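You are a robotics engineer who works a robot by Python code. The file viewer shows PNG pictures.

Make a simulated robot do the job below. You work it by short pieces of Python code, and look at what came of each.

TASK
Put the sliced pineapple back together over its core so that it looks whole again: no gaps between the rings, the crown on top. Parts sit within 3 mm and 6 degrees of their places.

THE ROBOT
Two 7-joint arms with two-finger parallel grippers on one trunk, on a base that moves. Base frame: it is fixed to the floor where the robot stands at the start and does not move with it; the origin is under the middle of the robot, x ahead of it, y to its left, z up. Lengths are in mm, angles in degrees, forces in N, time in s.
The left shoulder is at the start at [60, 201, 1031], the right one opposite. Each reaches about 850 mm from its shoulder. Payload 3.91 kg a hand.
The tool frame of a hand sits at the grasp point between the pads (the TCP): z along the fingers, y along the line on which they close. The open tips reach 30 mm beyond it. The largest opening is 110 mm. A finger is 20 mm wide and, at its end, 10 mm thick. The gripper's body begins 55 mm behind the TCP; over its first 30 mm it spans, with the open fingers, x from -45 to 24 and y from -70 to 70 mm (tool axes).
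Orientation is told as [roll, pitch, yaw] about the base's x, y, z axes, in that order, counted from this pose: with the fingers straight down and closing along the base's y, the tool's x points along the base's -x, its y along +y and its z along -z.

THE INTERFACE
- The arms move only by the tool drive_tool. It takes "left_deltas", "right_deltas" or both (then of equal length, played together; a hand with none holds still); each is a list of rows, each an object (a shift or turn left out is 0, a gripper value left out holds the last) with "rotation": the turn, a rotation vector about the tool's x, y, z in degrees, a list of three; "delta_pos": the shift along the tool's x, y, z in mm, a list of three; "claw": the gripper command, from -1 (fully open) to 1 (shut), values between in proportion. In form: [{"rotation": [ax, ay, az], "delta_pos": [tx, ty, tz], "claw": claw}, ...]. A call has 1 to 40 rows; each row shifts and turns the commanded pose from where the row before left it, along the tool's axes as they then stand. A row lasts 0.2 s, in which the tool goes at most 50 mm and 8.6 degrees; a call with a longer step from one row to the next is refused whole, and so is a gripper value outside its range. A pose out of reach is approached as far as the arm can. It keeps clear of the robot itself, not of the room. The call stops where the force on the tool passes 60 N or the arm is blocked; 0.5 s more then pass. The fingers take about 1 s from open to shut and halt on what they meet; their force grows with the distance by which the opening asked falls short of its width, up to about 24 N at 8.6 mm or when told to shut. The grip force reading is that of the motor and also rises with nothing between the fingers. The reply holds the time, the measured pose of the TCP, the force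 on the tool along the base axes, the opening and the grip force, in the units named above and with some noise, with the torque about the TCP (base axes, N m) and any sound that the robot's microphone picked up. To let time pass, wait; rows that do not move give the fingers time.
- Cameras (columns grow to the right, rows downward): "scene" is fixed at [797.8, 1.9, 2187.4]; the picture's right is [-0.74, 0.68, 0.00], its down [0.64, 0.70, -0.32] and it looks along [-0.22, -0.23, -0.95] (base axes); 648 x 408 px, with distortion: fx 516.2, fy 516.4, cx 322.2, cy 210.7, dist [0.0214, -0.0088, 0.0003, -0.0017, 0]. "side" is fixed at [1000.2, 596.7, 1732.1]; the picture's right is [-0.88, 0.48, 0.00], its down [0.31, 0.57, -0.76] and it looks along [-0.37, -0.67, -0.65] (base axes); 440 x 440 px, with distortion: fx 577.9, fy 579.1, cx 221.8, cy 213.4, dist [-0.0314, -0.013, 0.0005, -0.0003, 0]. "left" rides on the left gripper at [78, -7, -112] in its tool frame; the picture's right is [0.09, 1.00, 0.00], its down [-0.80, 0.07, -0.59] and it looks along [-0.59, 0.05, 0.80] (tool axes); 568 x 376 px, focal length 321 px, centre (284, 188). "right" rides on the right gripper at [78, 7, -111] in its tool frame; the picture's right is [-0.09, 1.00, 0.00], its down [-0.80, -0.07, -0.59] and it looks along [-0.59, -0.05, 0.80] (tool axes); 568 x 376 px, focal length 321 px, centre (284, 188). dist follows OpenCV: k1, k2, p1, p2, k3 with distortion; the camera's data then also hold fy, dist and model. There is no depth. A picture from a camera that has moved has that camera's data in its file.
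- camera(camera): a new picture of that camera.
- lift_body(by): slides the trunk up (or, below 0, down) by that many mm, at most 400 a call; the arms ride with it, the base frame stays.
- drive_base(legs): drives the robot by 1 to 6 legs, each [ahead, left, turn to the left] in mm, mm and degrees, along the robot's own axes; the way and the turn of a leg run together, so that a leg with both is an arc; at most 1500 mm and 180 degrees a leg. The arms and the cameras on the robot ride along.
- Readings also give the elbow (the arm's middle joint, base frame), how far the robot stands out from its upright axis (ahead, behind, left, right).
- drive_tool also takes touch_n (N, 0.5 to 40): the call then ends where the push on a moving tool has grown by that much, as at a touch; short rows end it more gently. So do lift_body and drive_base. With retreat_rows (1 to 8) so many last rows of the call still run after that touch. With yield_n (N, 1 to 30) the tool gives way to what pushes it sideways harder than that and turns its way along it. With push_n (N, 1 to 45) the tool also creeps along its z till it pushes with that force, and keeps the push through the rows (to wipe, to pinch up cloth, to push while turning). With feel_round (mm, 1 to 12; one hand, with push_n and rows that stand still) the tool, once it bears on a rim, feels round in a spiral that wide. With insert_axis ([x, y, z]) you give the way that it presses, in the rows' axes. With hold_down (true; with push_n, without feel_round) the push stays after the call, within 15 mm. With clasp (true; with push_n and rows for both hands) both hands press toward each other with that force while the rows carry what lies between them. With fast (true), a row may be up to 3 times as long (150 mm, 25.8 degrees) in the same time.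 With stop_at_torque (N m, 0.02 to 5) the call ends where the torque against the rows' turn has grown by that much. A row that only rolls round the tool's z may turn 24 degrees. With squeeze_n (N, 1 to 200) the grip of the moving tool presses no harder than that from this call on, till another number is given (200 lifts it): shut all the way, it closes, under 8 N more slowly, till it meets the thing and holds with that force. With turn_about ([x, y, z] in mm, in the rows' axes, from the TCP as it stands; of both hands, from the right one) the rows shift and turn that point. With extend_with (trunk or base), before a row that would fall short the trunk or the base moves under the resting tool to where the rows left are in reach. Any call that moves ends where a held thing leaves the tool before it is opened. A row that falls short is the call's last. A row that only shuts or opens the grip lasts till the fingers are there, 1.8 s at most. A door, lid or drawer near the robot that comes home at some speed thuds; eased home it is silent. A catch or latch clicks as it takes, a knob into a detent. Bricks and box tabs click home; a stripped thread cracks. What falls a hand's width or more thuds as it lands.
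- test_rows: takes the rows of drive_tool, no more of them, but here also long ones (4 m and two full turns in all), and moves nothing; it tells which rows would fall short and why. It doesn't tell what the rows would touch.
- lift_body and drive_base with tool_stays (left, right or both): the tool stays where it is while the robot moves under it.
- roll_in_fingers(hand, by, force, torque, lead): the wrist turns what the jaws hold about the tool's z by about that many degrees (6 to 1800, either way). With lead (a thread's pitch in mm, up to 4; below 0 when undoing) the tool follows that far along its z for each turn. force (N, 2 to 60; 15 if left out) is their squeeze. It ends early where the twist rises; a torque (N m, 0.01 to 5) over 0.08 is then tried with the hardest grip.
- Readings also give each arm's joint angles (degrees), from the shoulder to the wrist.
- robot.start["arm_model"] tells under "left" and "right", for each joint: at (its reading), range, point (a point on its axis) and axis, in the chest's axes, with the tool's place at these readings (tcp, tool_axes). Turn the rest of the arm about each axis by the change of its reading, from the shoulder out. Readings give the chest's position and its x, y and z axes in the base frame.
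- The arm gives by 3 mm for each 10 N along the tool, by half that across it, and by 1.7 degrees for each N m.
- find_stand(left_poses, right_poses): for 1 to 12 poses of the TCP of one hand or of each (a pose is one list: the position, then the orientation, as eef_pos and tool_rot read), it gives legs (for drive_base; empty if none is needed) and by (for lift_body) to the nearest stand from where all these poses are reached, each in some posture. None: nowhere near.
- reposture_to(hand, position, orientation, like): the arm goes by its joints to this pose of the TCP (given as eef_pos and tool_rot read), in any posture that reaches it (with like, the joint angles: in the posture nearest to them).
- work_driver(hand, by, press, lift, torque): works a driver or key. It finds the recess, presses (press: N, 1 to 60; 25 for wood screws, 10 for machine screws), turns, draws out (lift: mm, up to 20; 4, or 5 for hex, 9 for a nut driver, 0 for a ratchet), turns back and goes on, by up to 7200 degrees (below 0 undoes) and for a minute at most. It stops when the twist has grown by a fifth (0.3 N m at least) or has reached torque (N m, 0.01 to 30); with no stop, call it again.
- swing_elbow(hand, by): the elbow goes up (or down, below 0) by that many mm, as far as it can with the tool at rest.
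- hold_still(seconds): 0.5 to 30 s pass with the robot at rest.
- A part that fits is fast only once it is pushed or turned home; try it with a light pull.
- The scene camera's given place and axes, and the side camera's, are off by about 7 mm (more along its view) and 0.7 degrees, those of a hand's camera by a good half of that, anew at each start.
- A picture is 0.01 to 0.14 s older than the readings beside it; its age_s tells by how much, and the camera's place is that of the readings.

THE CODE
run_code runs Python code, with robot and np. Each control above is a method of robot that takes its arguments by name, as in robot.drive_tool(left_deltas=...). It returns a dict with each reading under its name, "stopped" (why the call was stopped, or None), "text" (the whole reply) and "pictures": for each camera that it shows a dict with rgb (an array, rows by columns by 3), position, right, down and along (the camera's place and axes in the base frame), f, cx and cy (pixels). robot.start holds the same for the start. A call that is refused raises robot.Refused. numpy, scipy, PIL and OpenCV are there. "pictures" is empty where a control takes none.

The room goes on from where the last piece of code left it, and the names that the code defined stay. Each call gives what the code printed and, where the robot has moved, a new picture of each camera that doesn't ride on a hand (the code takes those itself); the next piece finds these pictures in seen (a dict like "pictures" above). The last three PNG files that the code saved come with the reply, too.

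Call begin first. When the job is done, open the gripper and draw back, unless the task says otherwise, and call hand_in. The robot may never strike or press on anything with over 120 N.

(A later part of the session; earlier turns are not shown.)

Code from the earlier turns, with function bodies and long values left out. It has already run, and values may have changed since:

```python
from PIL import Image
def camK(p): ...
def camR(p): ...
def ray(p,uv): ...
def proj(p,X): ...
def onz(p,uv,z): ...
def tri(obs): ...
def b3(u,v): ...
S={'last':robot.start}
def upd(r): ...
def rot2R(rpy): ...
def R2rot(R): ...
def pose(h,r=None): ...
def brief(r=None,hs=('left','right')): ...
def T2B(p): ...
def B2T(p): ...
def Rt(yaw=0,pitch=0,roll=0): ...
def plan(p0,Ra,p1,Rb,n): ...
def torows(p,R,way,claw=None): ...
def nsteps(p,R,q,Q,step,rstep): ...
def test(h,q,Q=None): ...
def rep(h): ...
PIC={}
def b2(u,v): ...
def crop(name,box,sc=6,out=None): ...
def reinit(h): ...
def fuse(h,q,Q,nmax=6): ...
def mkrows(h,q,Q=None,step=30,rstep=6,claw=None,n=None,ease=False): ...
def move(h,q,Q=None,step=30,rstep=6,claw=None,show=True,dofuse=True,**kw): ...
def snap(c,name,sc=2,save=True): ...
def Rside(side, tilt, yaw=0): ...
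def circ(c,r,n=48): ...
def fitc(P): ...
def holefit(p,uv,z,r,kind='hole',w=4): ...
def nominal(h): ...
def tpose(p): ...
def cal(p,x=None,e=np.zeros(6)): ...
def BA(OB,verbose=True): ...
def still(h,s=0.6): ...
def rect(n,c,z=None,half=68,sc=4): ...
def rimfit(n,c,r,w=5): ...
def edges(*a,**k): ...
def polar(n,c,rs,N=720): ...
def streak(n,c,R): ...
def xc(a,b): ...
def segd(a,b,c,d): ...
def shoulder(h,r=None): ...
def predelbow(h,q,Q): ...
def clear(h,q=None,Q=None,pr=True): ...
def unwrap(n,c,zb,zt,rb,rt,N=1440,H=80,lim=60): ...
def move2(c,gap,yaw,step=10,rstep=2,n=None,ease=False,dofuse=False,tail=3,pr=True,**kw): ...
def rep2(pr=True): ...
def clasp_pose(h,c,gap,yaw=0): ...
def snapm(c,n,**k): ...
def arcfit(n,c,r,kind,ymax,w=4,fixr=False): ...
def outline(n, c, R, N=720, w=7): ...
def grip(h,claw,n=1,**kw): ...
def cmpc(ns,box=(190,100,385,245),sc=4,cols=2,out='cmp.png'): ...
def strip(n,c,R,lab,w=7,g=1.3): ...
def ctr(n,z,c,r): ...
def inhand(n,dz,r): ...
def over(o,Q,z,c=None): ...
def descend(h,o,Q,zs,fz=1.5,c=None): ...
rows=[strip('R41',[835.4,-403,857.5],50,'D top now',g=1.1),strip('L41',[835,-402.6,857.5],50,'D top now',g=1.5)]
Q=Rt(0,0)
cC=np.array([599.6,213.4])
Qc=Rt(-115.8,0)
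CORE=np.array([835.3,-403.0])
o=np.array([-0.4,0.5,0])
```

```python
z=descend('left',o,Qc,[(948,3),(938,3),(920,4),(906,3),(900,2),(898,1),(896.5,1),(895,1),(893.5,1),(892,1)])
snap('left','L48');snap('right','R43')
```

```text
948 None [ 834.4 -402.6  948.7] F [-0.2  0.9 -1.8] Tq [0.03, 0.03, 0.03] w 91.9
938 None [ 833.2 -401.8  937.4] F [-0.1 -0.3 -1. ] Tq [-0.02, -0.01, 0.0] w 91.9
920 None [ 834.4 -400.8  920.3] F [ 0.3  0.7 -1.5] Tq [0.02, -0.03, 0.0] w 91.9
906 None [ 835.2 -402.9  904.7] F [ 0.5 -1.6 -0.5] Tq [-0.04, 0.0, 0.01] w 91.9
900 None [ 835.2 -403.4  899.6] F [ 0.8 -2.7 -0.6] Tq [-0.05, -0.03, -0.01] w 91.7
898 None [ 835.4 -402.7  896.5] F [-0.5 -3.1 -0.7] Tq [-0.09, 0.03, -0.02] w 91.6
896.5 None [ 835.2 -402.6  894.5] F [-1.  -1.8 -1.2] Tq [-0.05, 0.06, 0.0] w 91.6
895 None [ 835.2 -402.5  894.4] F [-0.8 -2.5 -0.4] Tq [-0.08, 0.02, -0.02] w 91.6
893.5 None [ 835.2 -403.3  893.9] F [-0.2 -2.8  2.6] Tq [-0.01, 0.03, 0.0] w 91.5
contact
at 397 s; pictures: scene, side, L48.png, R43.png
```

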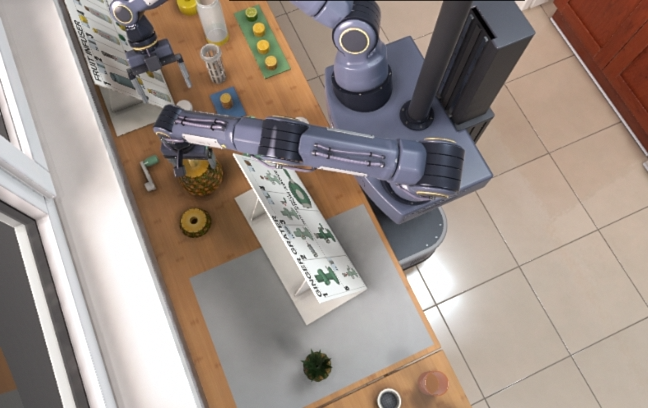

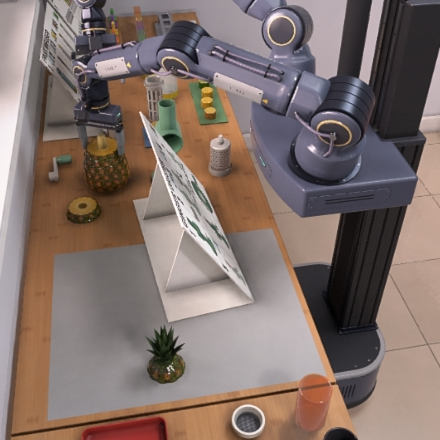

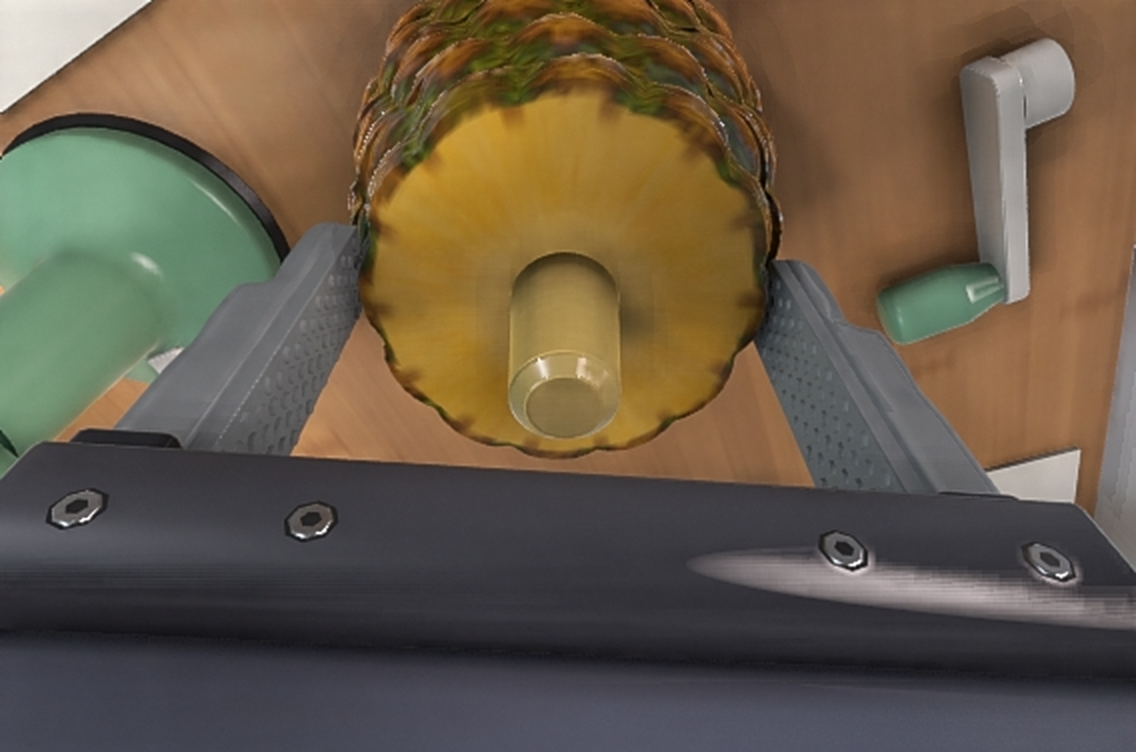

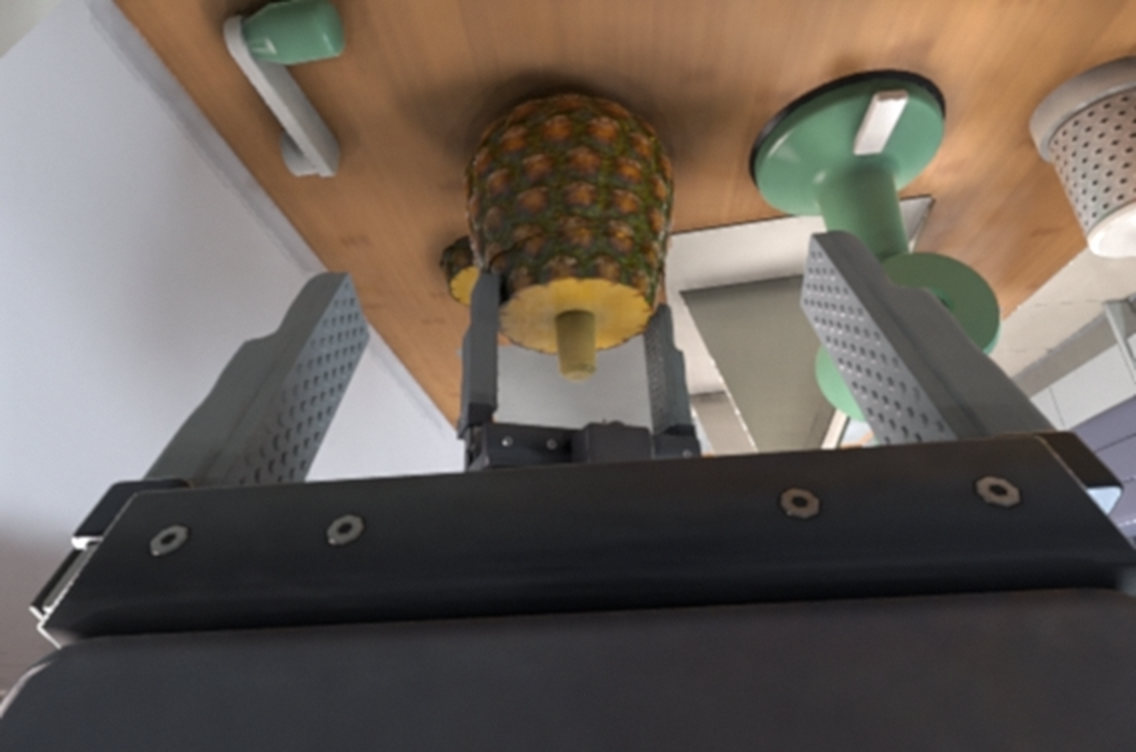

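```python
grip('left',-1,3)
move('left',over(o,Qc,990),Qc,step=8)
move('left',T2B([870,-300,1000]),Rside(1,15,-20));clear('left')
snap('left','L49');snap('right','R44',save=False)
for z in(877,879,881):
    print(z,[ (B2T(rimfit(n,T2B([835.5,-403.5,z]),43)[0])) for n in('L49','R44')])
for yw in(-90,-119,-150): clear('left',T2B([901,-284.5,796]),Rt(yw,0))
for yw in(0,30,60,90,135): clear('right',T2B([901,-284.5,796]),Rt(yw,0))
```

```text
left t 399.2 stop None posT [ 835.3 -402.8  893.8] rotT [  -0.1    0.1 -115.7] F_T [-0.2 -0.5  0.8] Tq [0.01, -0.01, -0.01] w 109.5 g 0.1 elbT [ 629.  -200.7 1223.8] q [-31.2, 86.4, 6.6, 40.4, -25.9, 66.6, -70.7] chz 1144.0
left t 402.2 stop None posT [ 834.3 -401.7  988.9] rotT [  -0.     0.1 -115.7] F_T [-0.4  0.3 -0.3] Tq [-0.03, -0.01, 0.0] w 109.5 g 0.0 elbT [ 619.9 -188.7 1275.9] q [-33.5, 77.8, 7.7, 40.5, -24.6, 75.4, -71.1] chz 1144.0
left t 403.5 stop None posT [ 869.8 -299.9  998.8] rotT [   0.1  -14.8 -110. ] F_T [-0.4  1.   0.7] Tq [0.0, 0.01, -0.02] w 109.5 g 0.1 elbT [ 641.9  -78.1 1292.7] q [-16.0, 67.9, 13.4, 51.8, -17.4, 68.8, -80.3] chz 1144.0
left reach 585 swivel -32 elb [ 644.   -79.8 1291.6] [(71, 'f1', 'signtop'), (72, 'body', 'signtop'), (74, 'f1', 'signL')]
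877 [array([ 834.2, -405.7,  877. ]), array([ 835.3, -396.3,  877. ])]
879 [array([ 834.9, -403.8,  879. ]), array([ 835.1, -399.9,  879. ])]
881 [array([ 835.5, -401.9,  881. ]), array([ 834.9, -403.7,  881. ])]
left reach 625 swivel -32 elb [ 668.2 -133.7 1143.9] [(22, 'fore', 'signtop'), (64, 'upper', 'signtop'), (66, 'fore', 'signL')]
left reach 625 swivel -32 elb [ 668.2 -133.7 1143.9] [(22, 'fore', 'signtop'), (64, 'upper', 'signtop'), (66, 'fore', 'signL')]
left reach 625 swivel -32 elb [ 668.2 -133.7 1143.9] [(22, 'fore', 'signtop'), (64, 'upper', 'signtop'), (66, 'fore', 'signL')]
right reach 597 swivel 25 elb [ 678.1 -407.6 1181.3] [(38, 'fore', 'signL'), (38, 'fore', 'signtop'), (73, 'wrist', 'sill')]
right reach 597 swivel 25 elb [ 678.1 -407.6 1181.3] [(38, 'fore', 'signL'), (38, 'fore', 'signtop'), (73, 'wrist', 'sill')]
right reach 597 swivel 25 elb [ 678.1 -407.6 1181.3] [(38, 'fore', 'signL'), (38, 'fore', 'signtop'), (73, 'wrist', 'sill')]
right reach 597 swivel 25 elb [ 678.1 -407.6 1181.3] [(38, 'fore', 'signL'), (38, 'fore', 'signtop'), (73, 'wrist', 'sill')]
right reach 597 swivel 25 elb [ 678.1 -407.6 1181.3] [(38, 'fore', 'signL'), (38, 'fore', 'signtop'), (73, 'wrist', 'sill')]
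at 404 s; pictures: scene, side, L49.png
```

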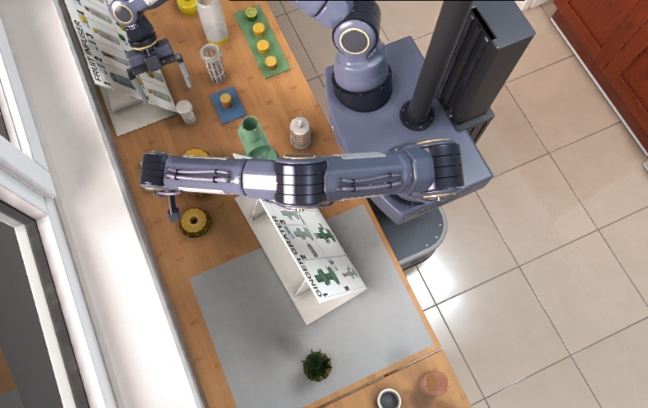

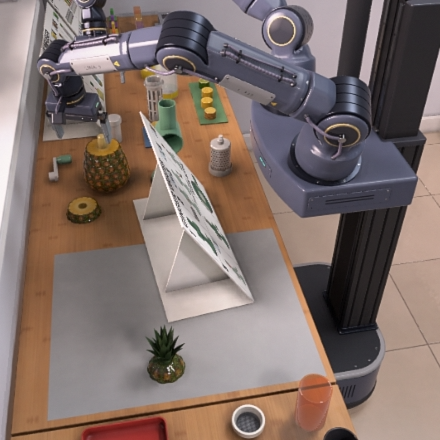

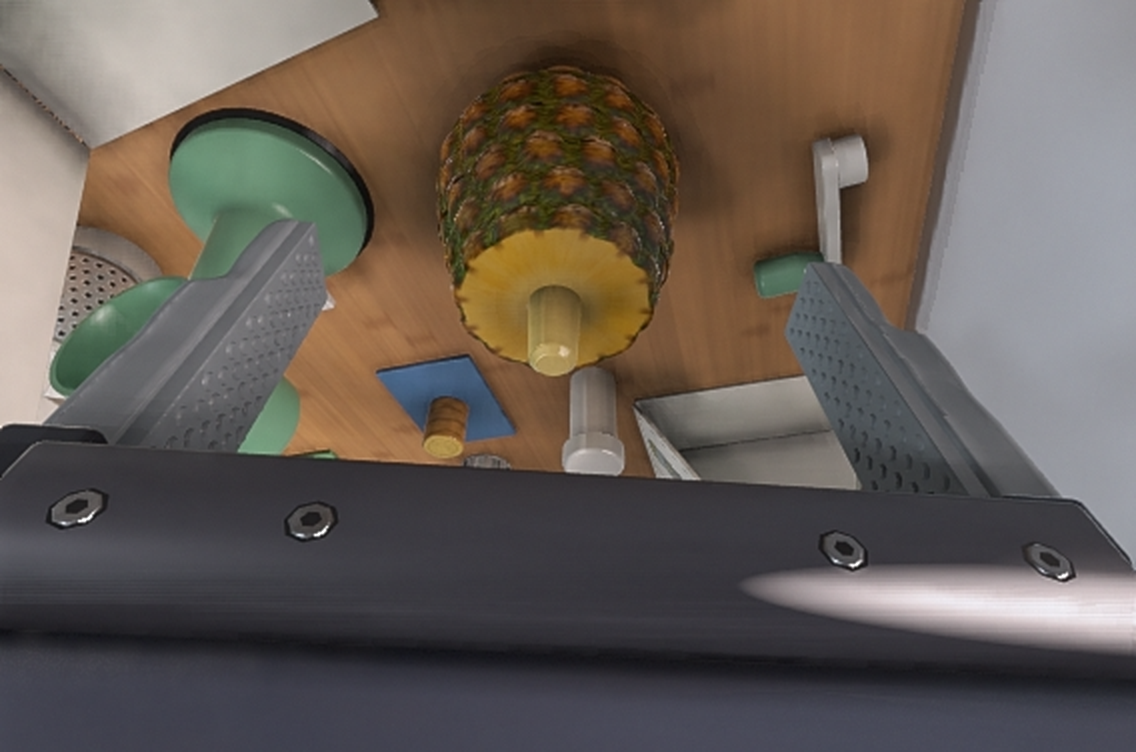

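```python
move('left',T2B([870,-100,1080]),Rside(1,10,-10),show=False)
move('left',T2B([850,200,1100]),Rt(-90,0));clear('left')
move('right',T2B([820,-560,1120]),Rside(-1,0,0));clear('right')
move('right',T2B([830,-480,1130]),Rt(0,0));clear('right')
Qe=Rt(-115,0)
test('right',T2B([860,-380,1120]),Qe)
move('right',T2B([860,-380,1120]),Qe);clear('right')
move('right',T2B([880,-260,1040]),Qe,step=20);clear('right')
move('right',T2B([912,-258,900]),Qe,step=15,claw=-0.85);clear('right')
snap('right','R45');print(ctr('R45',782.3,(901,-284.5),11))
clear('right',T2B([901,-284.5,796]),Qe)
```

```text
left t 409.1 stop None posT [ 850.1  201.6 1098.7] rotT [ -0.    0.1 -89.7] F_T [ 0.3 -0.4  0.4] Tq [0.02, 0.01, -0.01] w 109.5 g 0.0 elbT [ 548.9  118.3 1356. ] q [20.2, 41.8, 3.4, 51.3, -21.5, 81.1, -105.6] chz 1144.9
left reach 587 swivel -23 elb [ 553.3  118.2 1352.1] [(133, 'f2', 'sill'), (142, 'f1', 'signtop'), (142, 'f1', 'signR')]
right t 411.5 stop None posT [ 821.1 -560.4 1118.2] rotT [ 0.3 -0.1 90. ] F_T [ 0.   0.5 -0.1] Tq [-0.01, -0.01, -0.03] w 109.9 g 0.2 elbT [ 517.5 -561.9 1407.4] q [6.5, 31.5, 1.0, 72.9, -21.1, 74.7, -89.7] chz 1144.9
right reach 523 swivel 22 elb [ 521.8 -562.4 1407.6] [(135, 'f1', 'sign2'), (135, 'f1', 'sign2top'), (168, 'f1', 'sill')]
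right t 415.3 stop None posT [ 830.8 -479.6 1128.3] rotT [-0.2  0.   0.1] F_T [ 0.1  0.6 -0.4] Tq [-0.05, 0.02, 0.0] w 109.9 g 0.0 elbT [ 527.4 -498.6 1420.7] q [-12.9, 34.3, -15.1, 73.1, -12.3, 73.8, 4.2] chz 1144.5
right reach 522 swivel 12 elb [ 532.  -498.6 1420.9] [(151, 'f2', 'signL'), (151, 'f2', 'signtop'), (164, 'f2', 'green')]
every row is in reach
right t 420.3 stop None posT [ 859.6 -379.9 1118.4] rotT [   0.1   -0.3 -115.2] F_T [-0.2  0.3  0.9] Tq [-0.01, 0.02, 0.0] w 109.9 g 0.1 elbT [ 553.6 -395.3 1401.8] q [-32.0, 48.1, -37.4, 64.4, 6.9, 75.9, 118.4] chz 1144.5
right reach 549 swivel -8 elb [ 558.2 -394.9 1401.8] [(95, 'f1', 'signL'), (95, 'f1', 'signtop'), (140, 'f1', 'green')]
right t 422.3 stop None posT [ 880.7 -259.2 1038.7] rotT [  -0.1    0.1 -115.2] F_T [0.6 0.3 0.7] Tq [0.0, 0.03, 0.0] w 109.9 g 0.0 elbT [ 589.  -331.  1341.8] q [-35.1, 64.1, -33.4, 55.3, 11.2, 71.7, 128.9] chz 1143.3
right reach 576 swivel -11 elb [ 593.  -329.9 1341.4] [(85, 'f2', 'sill'), (87, 'f1', 'signtop'), (103, 'body', 'signtop')]
right t 424.7 stop None posT [ 913.5 -256.3  899.3] rotT [  -0.2   -0.1 -115.2] F_T [-0.3 -0.7 -0.8] Tq [-0.02, -0.03, -0.03] w 102.1 g 0.1 elbT [ 637.8 -323.1 1246. ] q [-26.8, 80.9, -31.0, 45.2, 13.1, 63.5, 128.3] chz 1143.3
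right reach 601 swivel -11 elb [ 643.  -321.8 1243.6] [(34, 'body', 'sill'), (58, 'cam', 'sill'), (59, 'f2', 'sill')]
[ 900.9 -284.1]
right reach 596 swivel -11 elb [ 658.4 -329.2 1192. ] [(31, 'fore', 'signL'), (31, 'fore', 'signtop'), (73, 'wrist', 'sill')]
at 425 s; pictures: scene, side, R45.png
```

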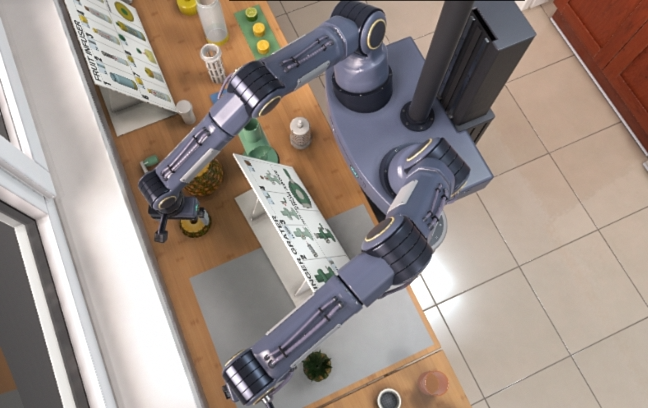

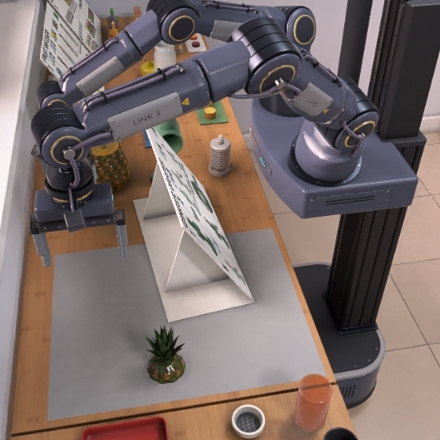

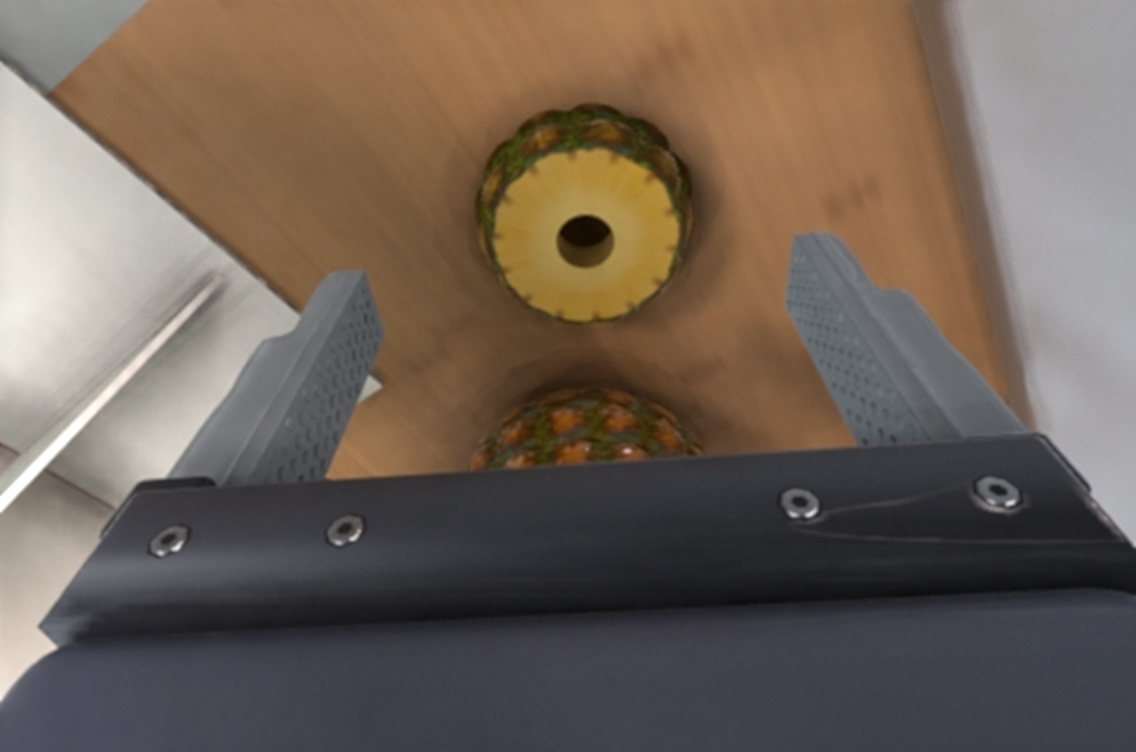

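```python
cE=np.array([901,-284.3])
move('right',T2B([*cE,850]),Qe,step=10);clear('right')
move('right',T2B([*cE,820]),Qe,step=6);clear('right')
move('right',T2B([*cE,795.5]),Qe,step=3,touch_n=4);clear('right')
snap('right','R46',save=False);inhand('R46',13.3,11)
if not S['last']['stopped']:
    grip('right',1,3,squeeze_n=10);still('right')
    move('right',T2B([*cE,812]),Qe,step=2.5)
    still('right');snap('right','R47',save=False)
    still('right',3);snap('right','R48',save=False)
    inhand('R47',13.3,11);inhand('R48',13.3,11)
    cmpc(['R46','R48'],box=(130,30,450,250),sc=2)
```

```text
right t 426.3 stop None posT [ 900.7 -285.5  850.6] rotT [  -0.1   -0.1 -115.2] F_T [ 0.1  0.  -1.1] Tq [-0.01, 0.01, 0.02] w 102.1 g 0.0 elbT [ 646.7 -332.4 1235.2] q [-24.3, 82.1, -30.4, 51.3, 13.4, 55.4, 125.2] chz 1143.3
right reach 586 swivel -10 elb [ 649.6 -331.6 1234.4] [(64, 'body', 'sill'), (68, 'fore', 'signL'), (68, 'fore', 'signtop')]
right t 427.9 stop None posT [ 900.7 -284.1  820.4] rotT [  -0.1   -0.1 -115.2] F_T [-0.4  1.1 -0.1] Tq [0.0, 0.0, 0.04] w 102.1 g 0.0 elbT [ 651.5 -329.4 1215.2] q [-23.0, 85.8, -30.0, 49.3, 13.7, 53.5, 125.4] chz 1143.3
right reach 591 swivel -11 elb [ 654.6 -329.2 1211.1] [(47, 'fore', 'signL'), (47, 'fore', 'signtop'), (73, 'wrist', 'sill')]
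right t 430.1 stop None posT [ 901.1 -285.6  793.1] rotT [  -0.1   -0.1 -115.2] F_T [-0.2 -0.3 -0.1] Tq [0.03, 0.01, -0.02] w 102.1 g 0.1 elbT [ 656.9 -328.7 1191.9] q [-21.5, 89.1, -29.9, 46.6, 13.8, 52.6, 125.6] chz 1143.3
right reach 597 swivel -11 elb [ 658.6 -328.8 1188.9] [(28, 'fore', 'signL'), (28, 'fore', 'signtop'), (72, 'wrist', 'sill')]
R46 hole in tool [-0.5 -0.8 13.3] dia 22.6 x ext [-11.7  10.8] y ext [-12.1  10.4]
right t 432.3 stop None posT [ 900.6 -285.6  793.4] rotT [   0.     0.  -114.9] F_T [1.2 1.4 2. ] Tq [0.08, 0.05, 0.01] w 81.1 g 8.1 elbT [ 651.9 -327.6 1195.7] q [-21.7, 88.8, -29.8, 47.3, 13.8, 51.8, 125.1] chz 1143.4
right t 432.9 stop None posT [ 900.9 -285.7  793.4] rotT [  -0.    -0.1 -114.9] F_T [ 0.3 -0.4 -0.1] Tq [0.01, 0.02, -0.01] w 80.9 g 8.5 elbT [ 656.  -330.3 1192.2] q [-21.6, 88.9, -29.8, 47.1, 13.8, 52.1, 125.2] chz 1143.3
right t 434.6 stop None posT [ 900.8 -285.7  811.4] rotT [  -0.    -0.1 -114.9] F_T [ 0.5 -0.3 -0.6] Tq [-0.01, -0.02, 0.0] w 80.9 g 9.1 elbT [ 651.  -329.4 1209.3] q [-22.6, 86.6, -29.9, 49.0, 13.7, 52.6, 125.0] chz 1143.3
right t 435.2 stop None posT [ 900.8 -285.6  811.3] rotT [  -0.1   -0.1 -114.9] F_T [-0.7 -0.5 -0.7] Tq [0.01, 0.01, 0.01] w 80.9 g 9.7 elbT [ 651.  -329.4 1209.3] q [-22.6, 86.7, -29.9, 48.9, 13.7, 52.6, 125.0] chz 1143.3
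right t 438.2 stop None posT [ 900.8 -285.6  811.3] rotT [  -0.1   -0.1 -114.9] F_T [-0.2 -0.1 -0.4] Tq [-0.02, 0.02, -0.03] w 80.8 g 8.0 elbT [ 651.  -329.4 1209.3] q [-22.6, 86.7, -29.9, 48.9, 13.7, 52.6, 125.0] chz 1143.3
R47 hole in tool [-0.5 -0.  13.3] dia 22.1 x ext [-11.9  10.8] y ext [-10.8  10.6]
R48 hole in tool [-0.5 -0.  13.3] dia 22.1 x ext [-11.8  10.8] y ext [-10.8  10.6]
at 438 s; pictures: scene, side, cmp.png
```

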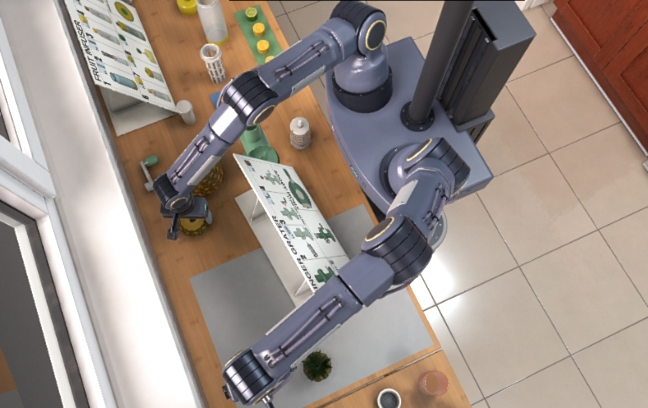

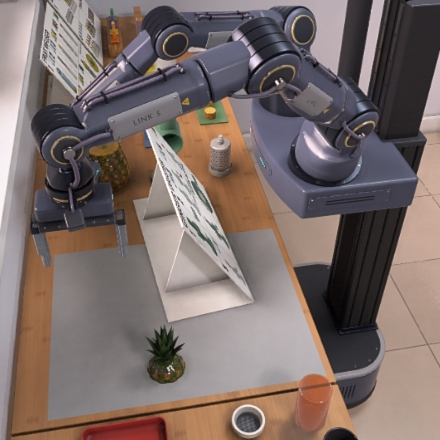

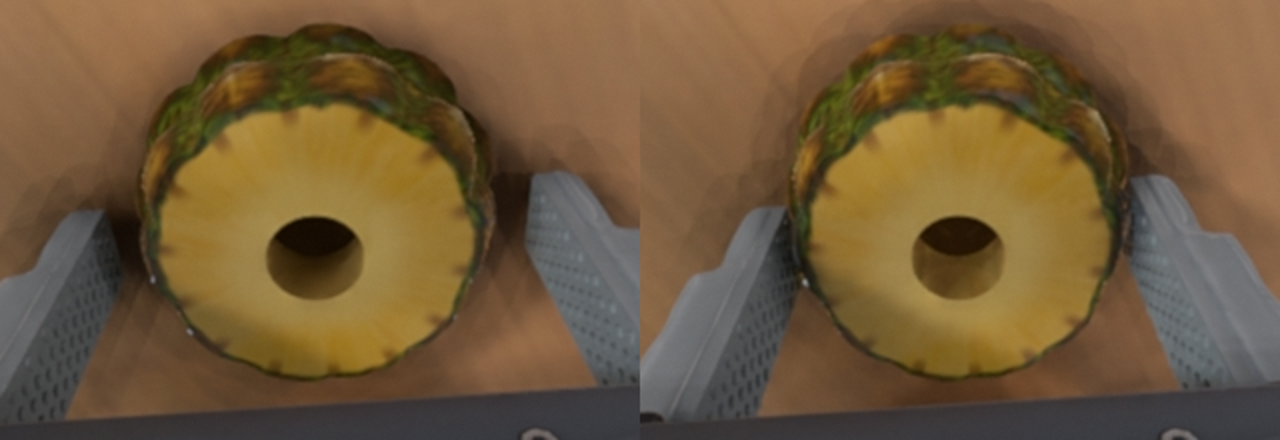

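```python
o=np.array([-0.3,0,0]);Q2=Rt(-106.6,0);CORE=np.array([835.2,-403.0])
move('right',T2B([*cE,980]),Qe,step=12);clear('right')
move('right',over(o,Q2,980),Q2,step=12);clear('right')
descend('right',o,Q2,[(965,5),(954,3)]);clear('right')
snap('right','R49');inhand('R49',12.5,11)
print(proj(cal(PIC['R49']),T2B([*CORE,912]))*2+.5)
t=B2T(tpose(PIC['R49'])[0])
rows=[strip('L49',[835.2,-402.6,880.3],44,'C top now',g=1.5),strip('R49',[t[0],t[1],t[2]-34.5],44,'E bottom now',g=1.3)]
Image.fromarray(np.vstack(rows)).save('uw.png')
```

```text
right t 441.7 stop None posT [ 899.9 -285.7  980.6] rotT [  -0.    -0.1 -114.9] F_T [ 0.2  0.5 -1.5] Tq [-0.03, -0.02, -0.01] w 80.8 g 8.8 elbT [ 614.7 -337.5 1310.7] q [-29.7, 69.0, -32.3, 54.1, 11.5, 66.4, 125.5] chz 1143.3
right reach 580 swivel -11 elb [ 618.3 -336.8 1309.3] [(62, 'f2', 'sill'), (71, 'body', 'sill'), (88, 'body', 'signtop')]
right t 444.4 stop None posT [ 834.  -402.9  979.8] rotT [   0.     0.3 -106.4] F_T [ 0.9  0.  -0.6] Tq [-0.03, 0.0, 0.03] w 80.8 g 8.5 elbT [ 585.5 -402.4 1375.9] q [-26.3, 53.3, -33.9, 81.3, 8.5, 52.2, 105.5] chz 1144.3
right reach 492 swivel -6 elb [ 587.2 -402.2 1375.9] [(62, 'body', 'signL'), (62, 'body', 'signtop'), (70, 'f1', 'signL')]
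965 None [ 835.6 -403.   965.7] F [ 0.8  0.3 -0.9] Tq [-0.03, 0.0, -0.01] w 80.8
954 None [ 835.8 -403.2  953.9] F [ 0.   0.2 -1. ] Tq [0.01, -0.01, 0.01] w 80.8
right reach 493 swivel -7 elb [ 599.1 -398.7 1362.2] [(57, 'body', 'signL'), (57, 'body', 'signtop'), (65, 'body', 'green')]
R49 hole in tool [ 0.1  0.  12.5] dia 22.0 x ext [-11.2  11.2] y ext [-10.5  10.8]
[576.  262.1]
at 447 s; pictures: scene, side, R49.png, uw.png
```

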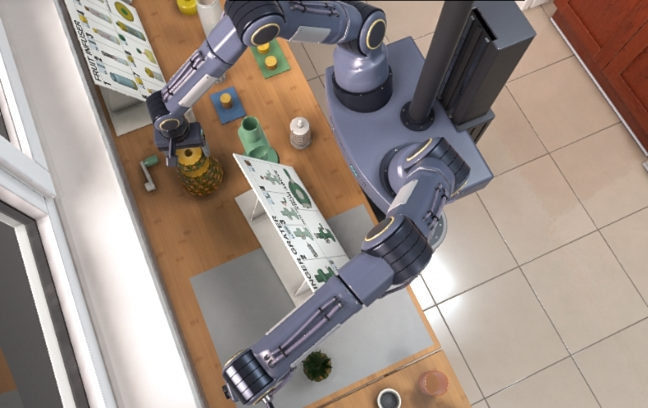

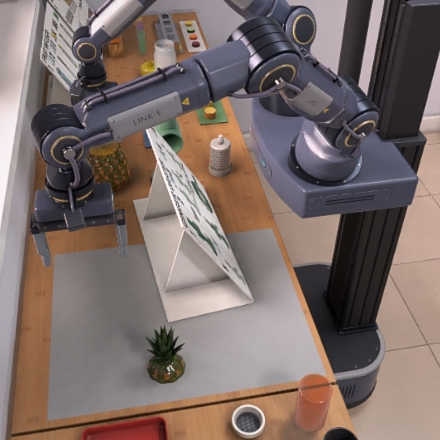

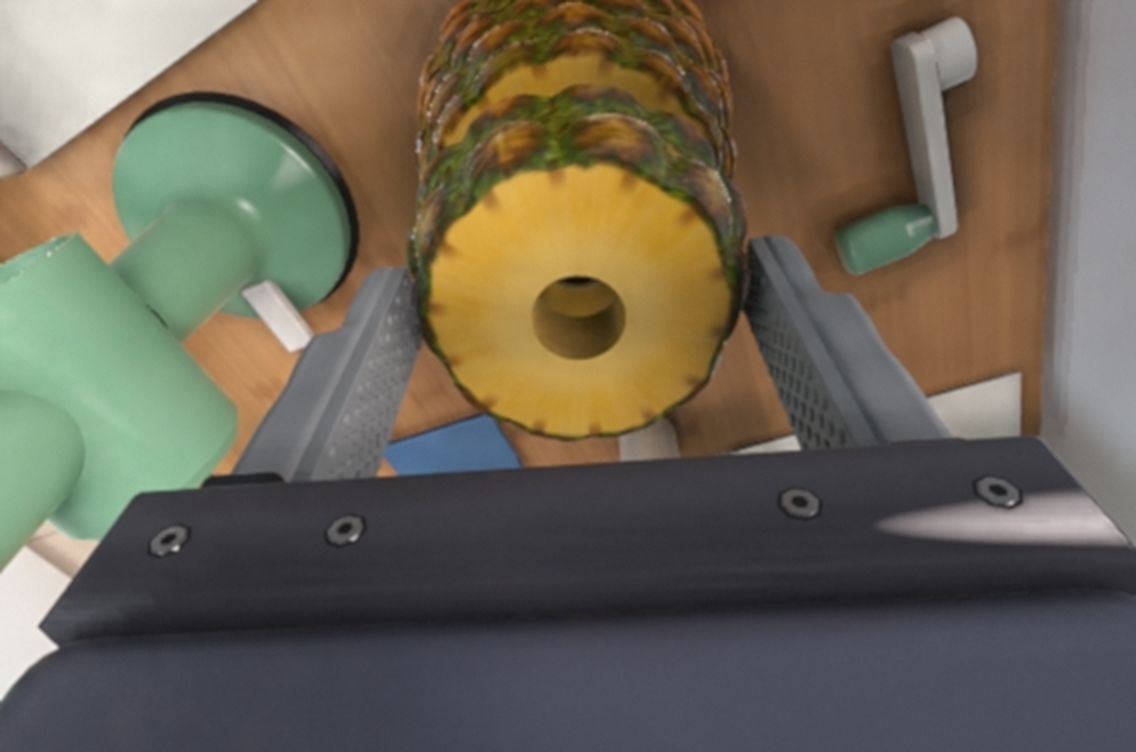

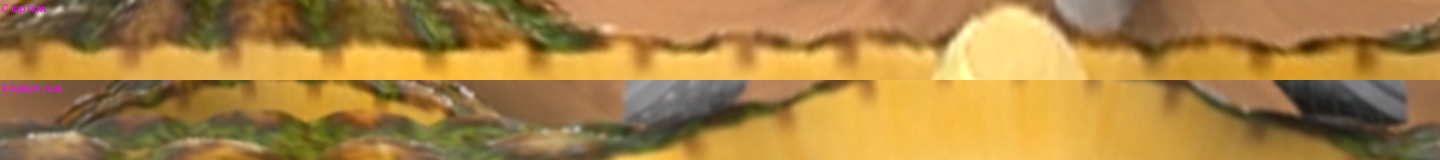

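```python
Q2=Rt(-104.2,0)
z=descend('right',o,Q2,[(950,2),(944,2),(936,2),(926,3),(920,2),(917.5,1),(916,1),(914.5,1),(913,1),(911.5,1)])
snap('right','R50')
```

```text
950 None [ 833.4 -404.2  950.4] F [-0.2  1.1 -0.8] Tq [0.03, 0.01, -0.04] w 80.8
944 None [ 836.4 -403.2  943.2] F [-0.6  0.3 -0.5] Tq [-0.02, 0.02, -0.04] w 80.8
936 None [ 835.7 -402.5  936.2] F [-0.3 -0.2 -1.6] Tq [0.01, -0.01, -0.01] w 80.8
926 None [ 836.4 -403.3  926.2] F [-0.1 -0.6 -0.8] Tq [-0.02, 0.01, -0.02] w 80.8
920 None [ 835.7 -402.2  919.2] F [-0.3  0.2 -1.2] Tq [-0.06, -0.02, 0.01] w 80.8
917.5 None [ 835.8 -401.7  916.8] F [ 0.2 -0.  -1.5] Tq [0.0, 0.01, -0.01] w 80.8
916 None [ 835.9 -402.5  916. ] F [-0.8 -0.8 -1.3] Tq [-0.02, 0.04, -0.01] w 80.8
914.5 None [ 834.9 -402.1  914.1] F [-0.4  1.  -0.5] Tq [-0.01, 0.02, 0.01] w 80.8
913 None [ 835.6 -401.5  913. ] F [-1.1 -0.1 -0.7] Tq [0.01, 0.02, 0.01] w 80.8
911.5 None [ 835.6 -401.4  912.5] F [-1.1 -0.5 -0.3] Tq [0.03, 0.05, 0.03] w 80.5
at 460 s; pictures: scene, side, R50.png
```

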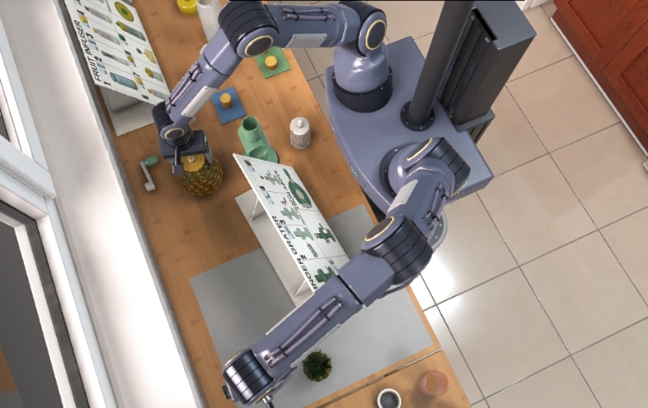

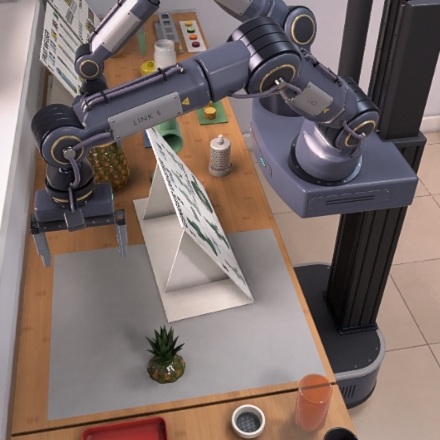

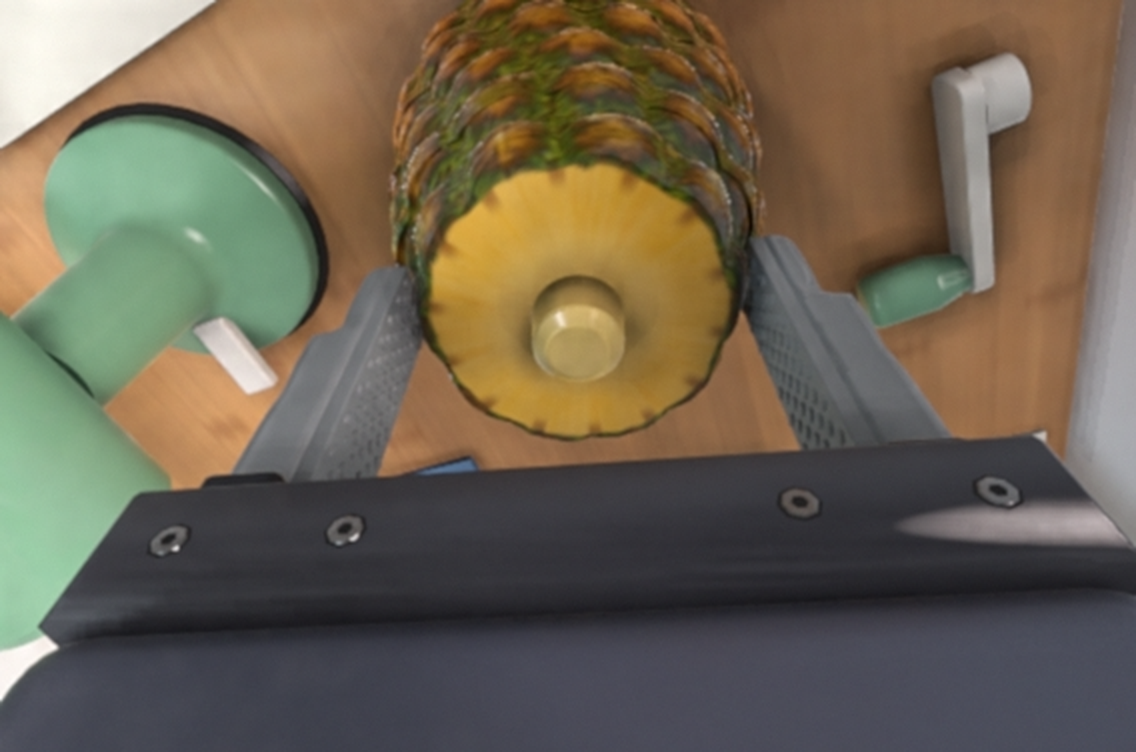

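```python
z=descend('right',o,Q2,[(910,1),(908.5,1)])
grip('right',-0.95,3)
move('right',over(o,Q2,1000),Q2,step=8)
move('right',T2B([850,-360,1010]),Q2);snap('right','R51',save=False)
move('right',T2B([840,-440,1120]),Q2,show=False)
move('right',T2B([830,-520,1130]),Rt(0,0),show=False)
move('right',T2B([820,-560,1120]),Rside(-1,0,0),show=False)
move('right',T2B([825,-590,990]),Rside(-1,30,0),claw=-1);clear('right');snap('right','R52')
for z in(899,901,903):
    print(z,[ (B2T(rimfit(n,T2B([835.5,-403,z]),35.5)[0])) for n in('R51','R52')])
move('left',T2B([790,215,1080]),Rt(-90,0),show=False)
move('left',T2B([735,260,1060]),Rt(-90,0));snap('left','L50')
move('left',T2B([790,215,1080]),Rt(-170,0));snap('left','L51')
```

```text
910 None [ 835.6 -402.   912.6] F [-0.7 -0.5  4.1] Tq [0.06, 0.1, 0.02] w 80.7
contact
right t 462.7 stop None posT [ 835.7 -402.9  912.1] rotT [   0.     0.  -104.4] F_T [ 0.1  0.9 -0.1] Tq [-0.04, -0.02, -0.01] w 107.5 g 0.1 elbT [ 613.  -395.2 1340.2] q [-22.3, 60.3, -31.4, 81.2, 9.9, 44.7, 102.8] chz 1144.3
right t 465.7 stop None posT [ 836.3 -402.9  999.8] rotT [   0.    -0.1 -104.4] F_T [1.5 0.4 0.3] Tq [0.01, -0.01, 0.01] w 107.5 g 0.0 elbT [ 575.  -402.2 1386.9] q [-27.4, 51.3, -34.5, 80.6, 7.6, 55.1, 104.3] chz 1144.3
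right t 466.5 stop None posT [ 850.4 -361.4 1011.1] rotT [   0.    -0.1 -104.5] F_T [ 0.1 -0.4  0. ] Tq [0.0, 0.0, 0.01] w 107.5 g 0.1 elbT [ 581.6 -381.3 1375.4] q [-30.3, 54.7, -33.9, 74.4, 8.3, 59.3, 108.8] chz 1144.3
right t 477.8 stop None posT [ 826.3 -590.5  989.4] rotT [ -0.4 -29.8  90.3] F_T [-0.2  0.7  0.3] Tq [0.02, 0.0, -0.02] w 107.5 g 0.1 elbT [ 551.5 -644.5 1319.8] q [31.4, 46.6, 11.4, 67.6, 1.1, 69.7, -113.6] chz 1145.8
right reach 542 swivel 27 elb [ 555.7 -644.9 1316.8] [(64, 'f1', 'sign2'), (74, 'body', 'sign2'), (77, 'body', 'sign2top')]
899 [array([ 835.1, -404.1,  899. ]), array([ 835.7, -398.7,  899. ])]
901 [array([ 835.5, -403.1,  901. ]), array([ 835.5, -402.9,  901. ])]
903 [array([ 835.9, -402. ,  903. ]), array([ 835.3, -407.1,  903. ])]
left t 480.1 stop None posT [ 733.4  260.  1061.4] rotT [  0.1  -0.1 -90.1] F_T [-0.5 -0.6 -0.9] Tq [0.02, 0.03, -0.01] w 109.5 g 0.1 elbT [ 472.6  140.5 1396. ] q [33.0, 28.3, 2.3, 76.7, -19.8, 65.6, -114.9] chz 1145.8
left t 483.4 stop None posT [ 789.7  214.6 1079.7] rotT [  0.3   0.  189.9] F_T [ 0.3 -0.4  0.6] Tq [0.0, 0.0, 0.02] w 109.5 g 0.0 elbT [ 479.3  200.8 1329.9] q [49.7, 40.0, 48.3, 69.2, -48.9, 81.3, -172.8] chz 1146.5
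at 483 s; pictures: scene, side, R52.png, L50.png, L51.png
```

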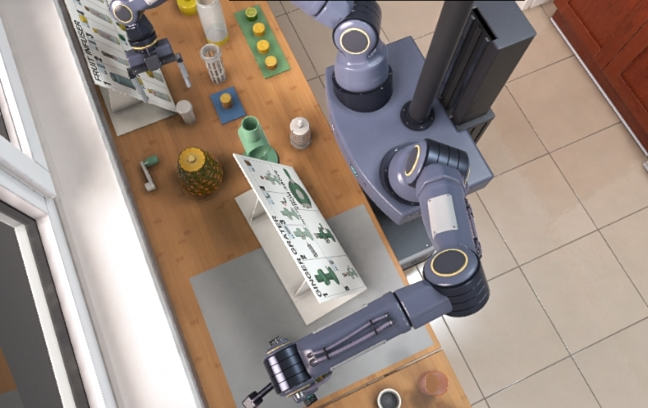

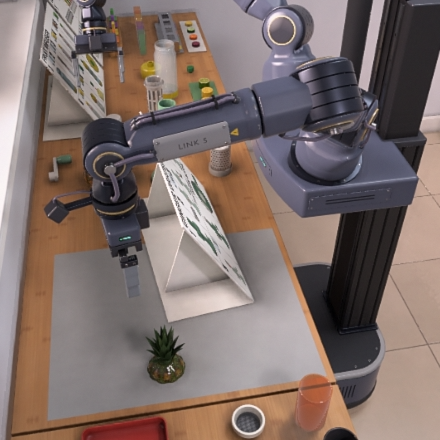

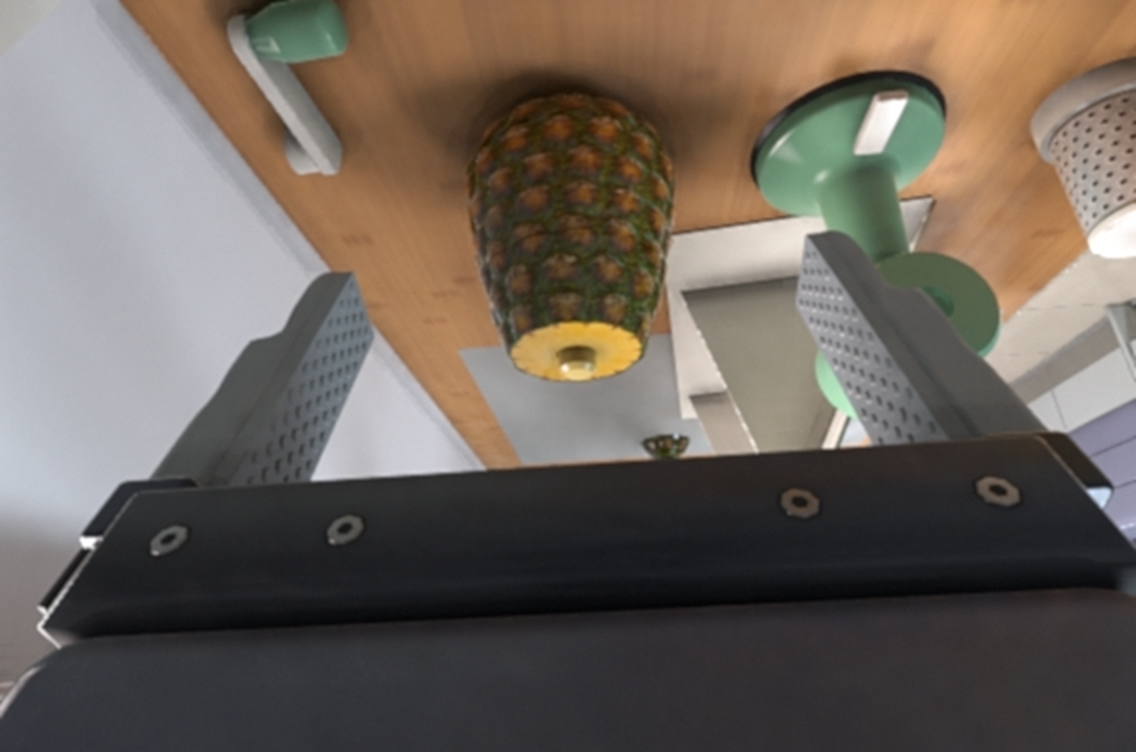

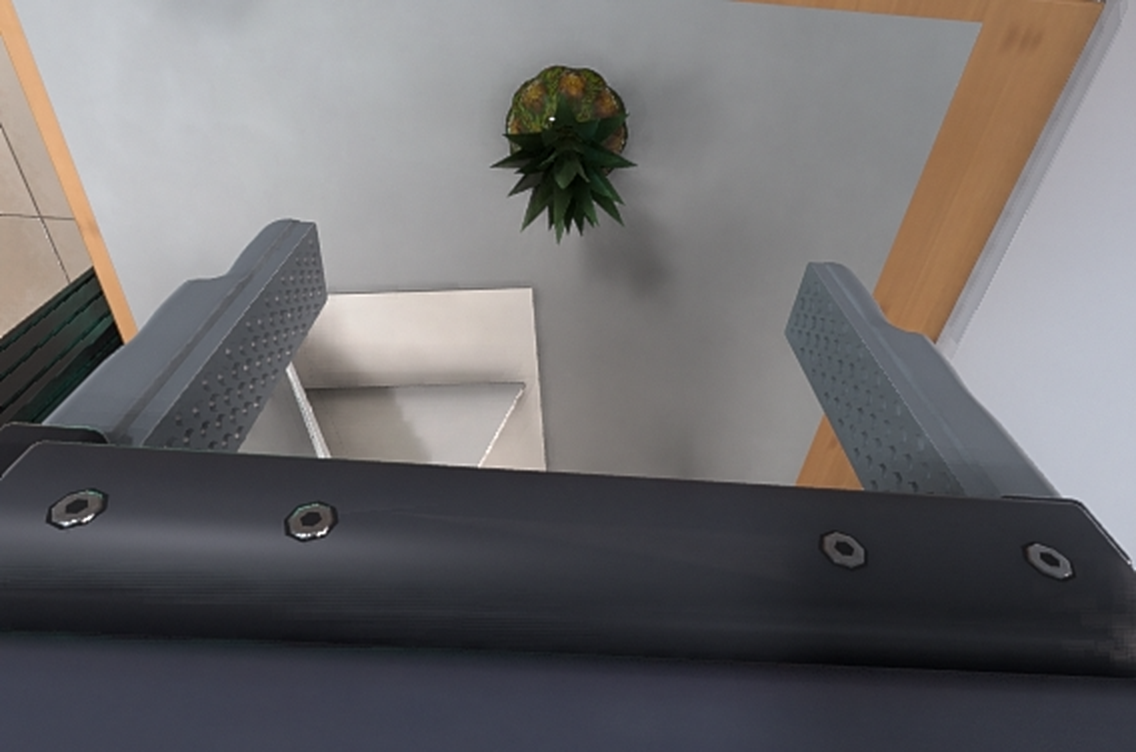

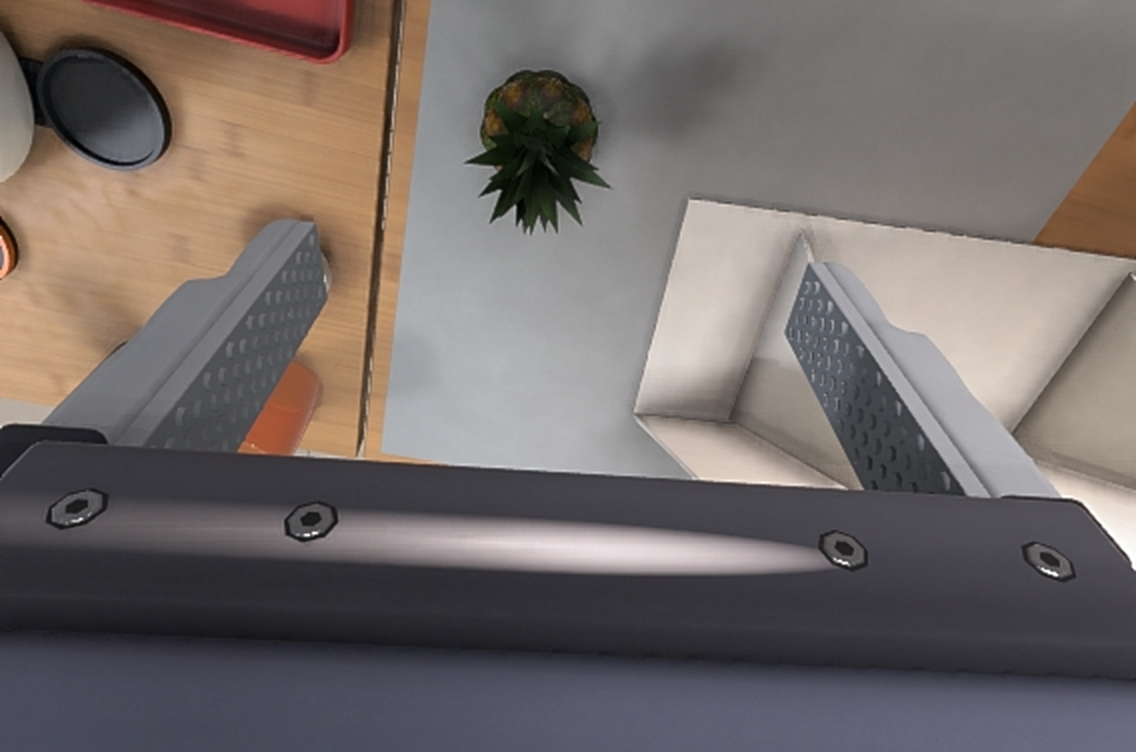

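```python
move('left',T2B([740,215,1090]),Rt(-80,0),show=False)
move('left',T2B([660,225,1060]),Rt(0,0));clear('left')
Qv=Rt(0,-30)
clear('left',T2B([625,215,900]),Qv);test('left',T2B([625,215,900]),Qv)
move('left',T2B([625,215,920]),Qv,step=20);clear('left');snap('left','L52')
```

```text
left t 490.1 stop None posT [ 659.8  225.5 1059.6] rotT [0.  0.2 0.3] F_T [ 0.6 -0.1 -0.8] Tq [0.0, 0.0, -0.01] w 109.5 g 0.0 elbT [ 404.8  138.7 1421.8] q [48.6, 17.2, 19.2, 96.4, -26.6, 59.6, -18.7] chz 1145.4
left reach 437 swivel -24 elb [ 405.1  138.6 1421.2] [(52, 'f1', 'signR'), (52, 'f1', 'signtop'), (101, 'body', 'signR')]
left reach 325 swivel -24 elb [ 382.4  215.2 1356.3] [(43, 'f1', 'signR'), (46, 'body', 'signR'), (81, 'body', 'signtop')]
every row is in reach
left t 492.2 stop None posT [623.7 213.7 918.6] rotT [  0.2 -29.9  -0.3] F_T [-0.1 -0.3  0. ] Tq [-0.05, 0.0, 0.02] w 109.5 g 0.0 elbT [ 362.2  209.4 1367.7] q [81.1, 29.3, 32.1, 121.7, -17.5, 0.4, -45.6] chz 1145.4
left reach 320 swivel -27 elb [ 363.9  210.2 1365.6] [(41, 'f1', 'signR'), (51, 'body', 'signR'), (75, 'body', 'signtop')]
at 492 s; pictures: scene, side, L52.png
```

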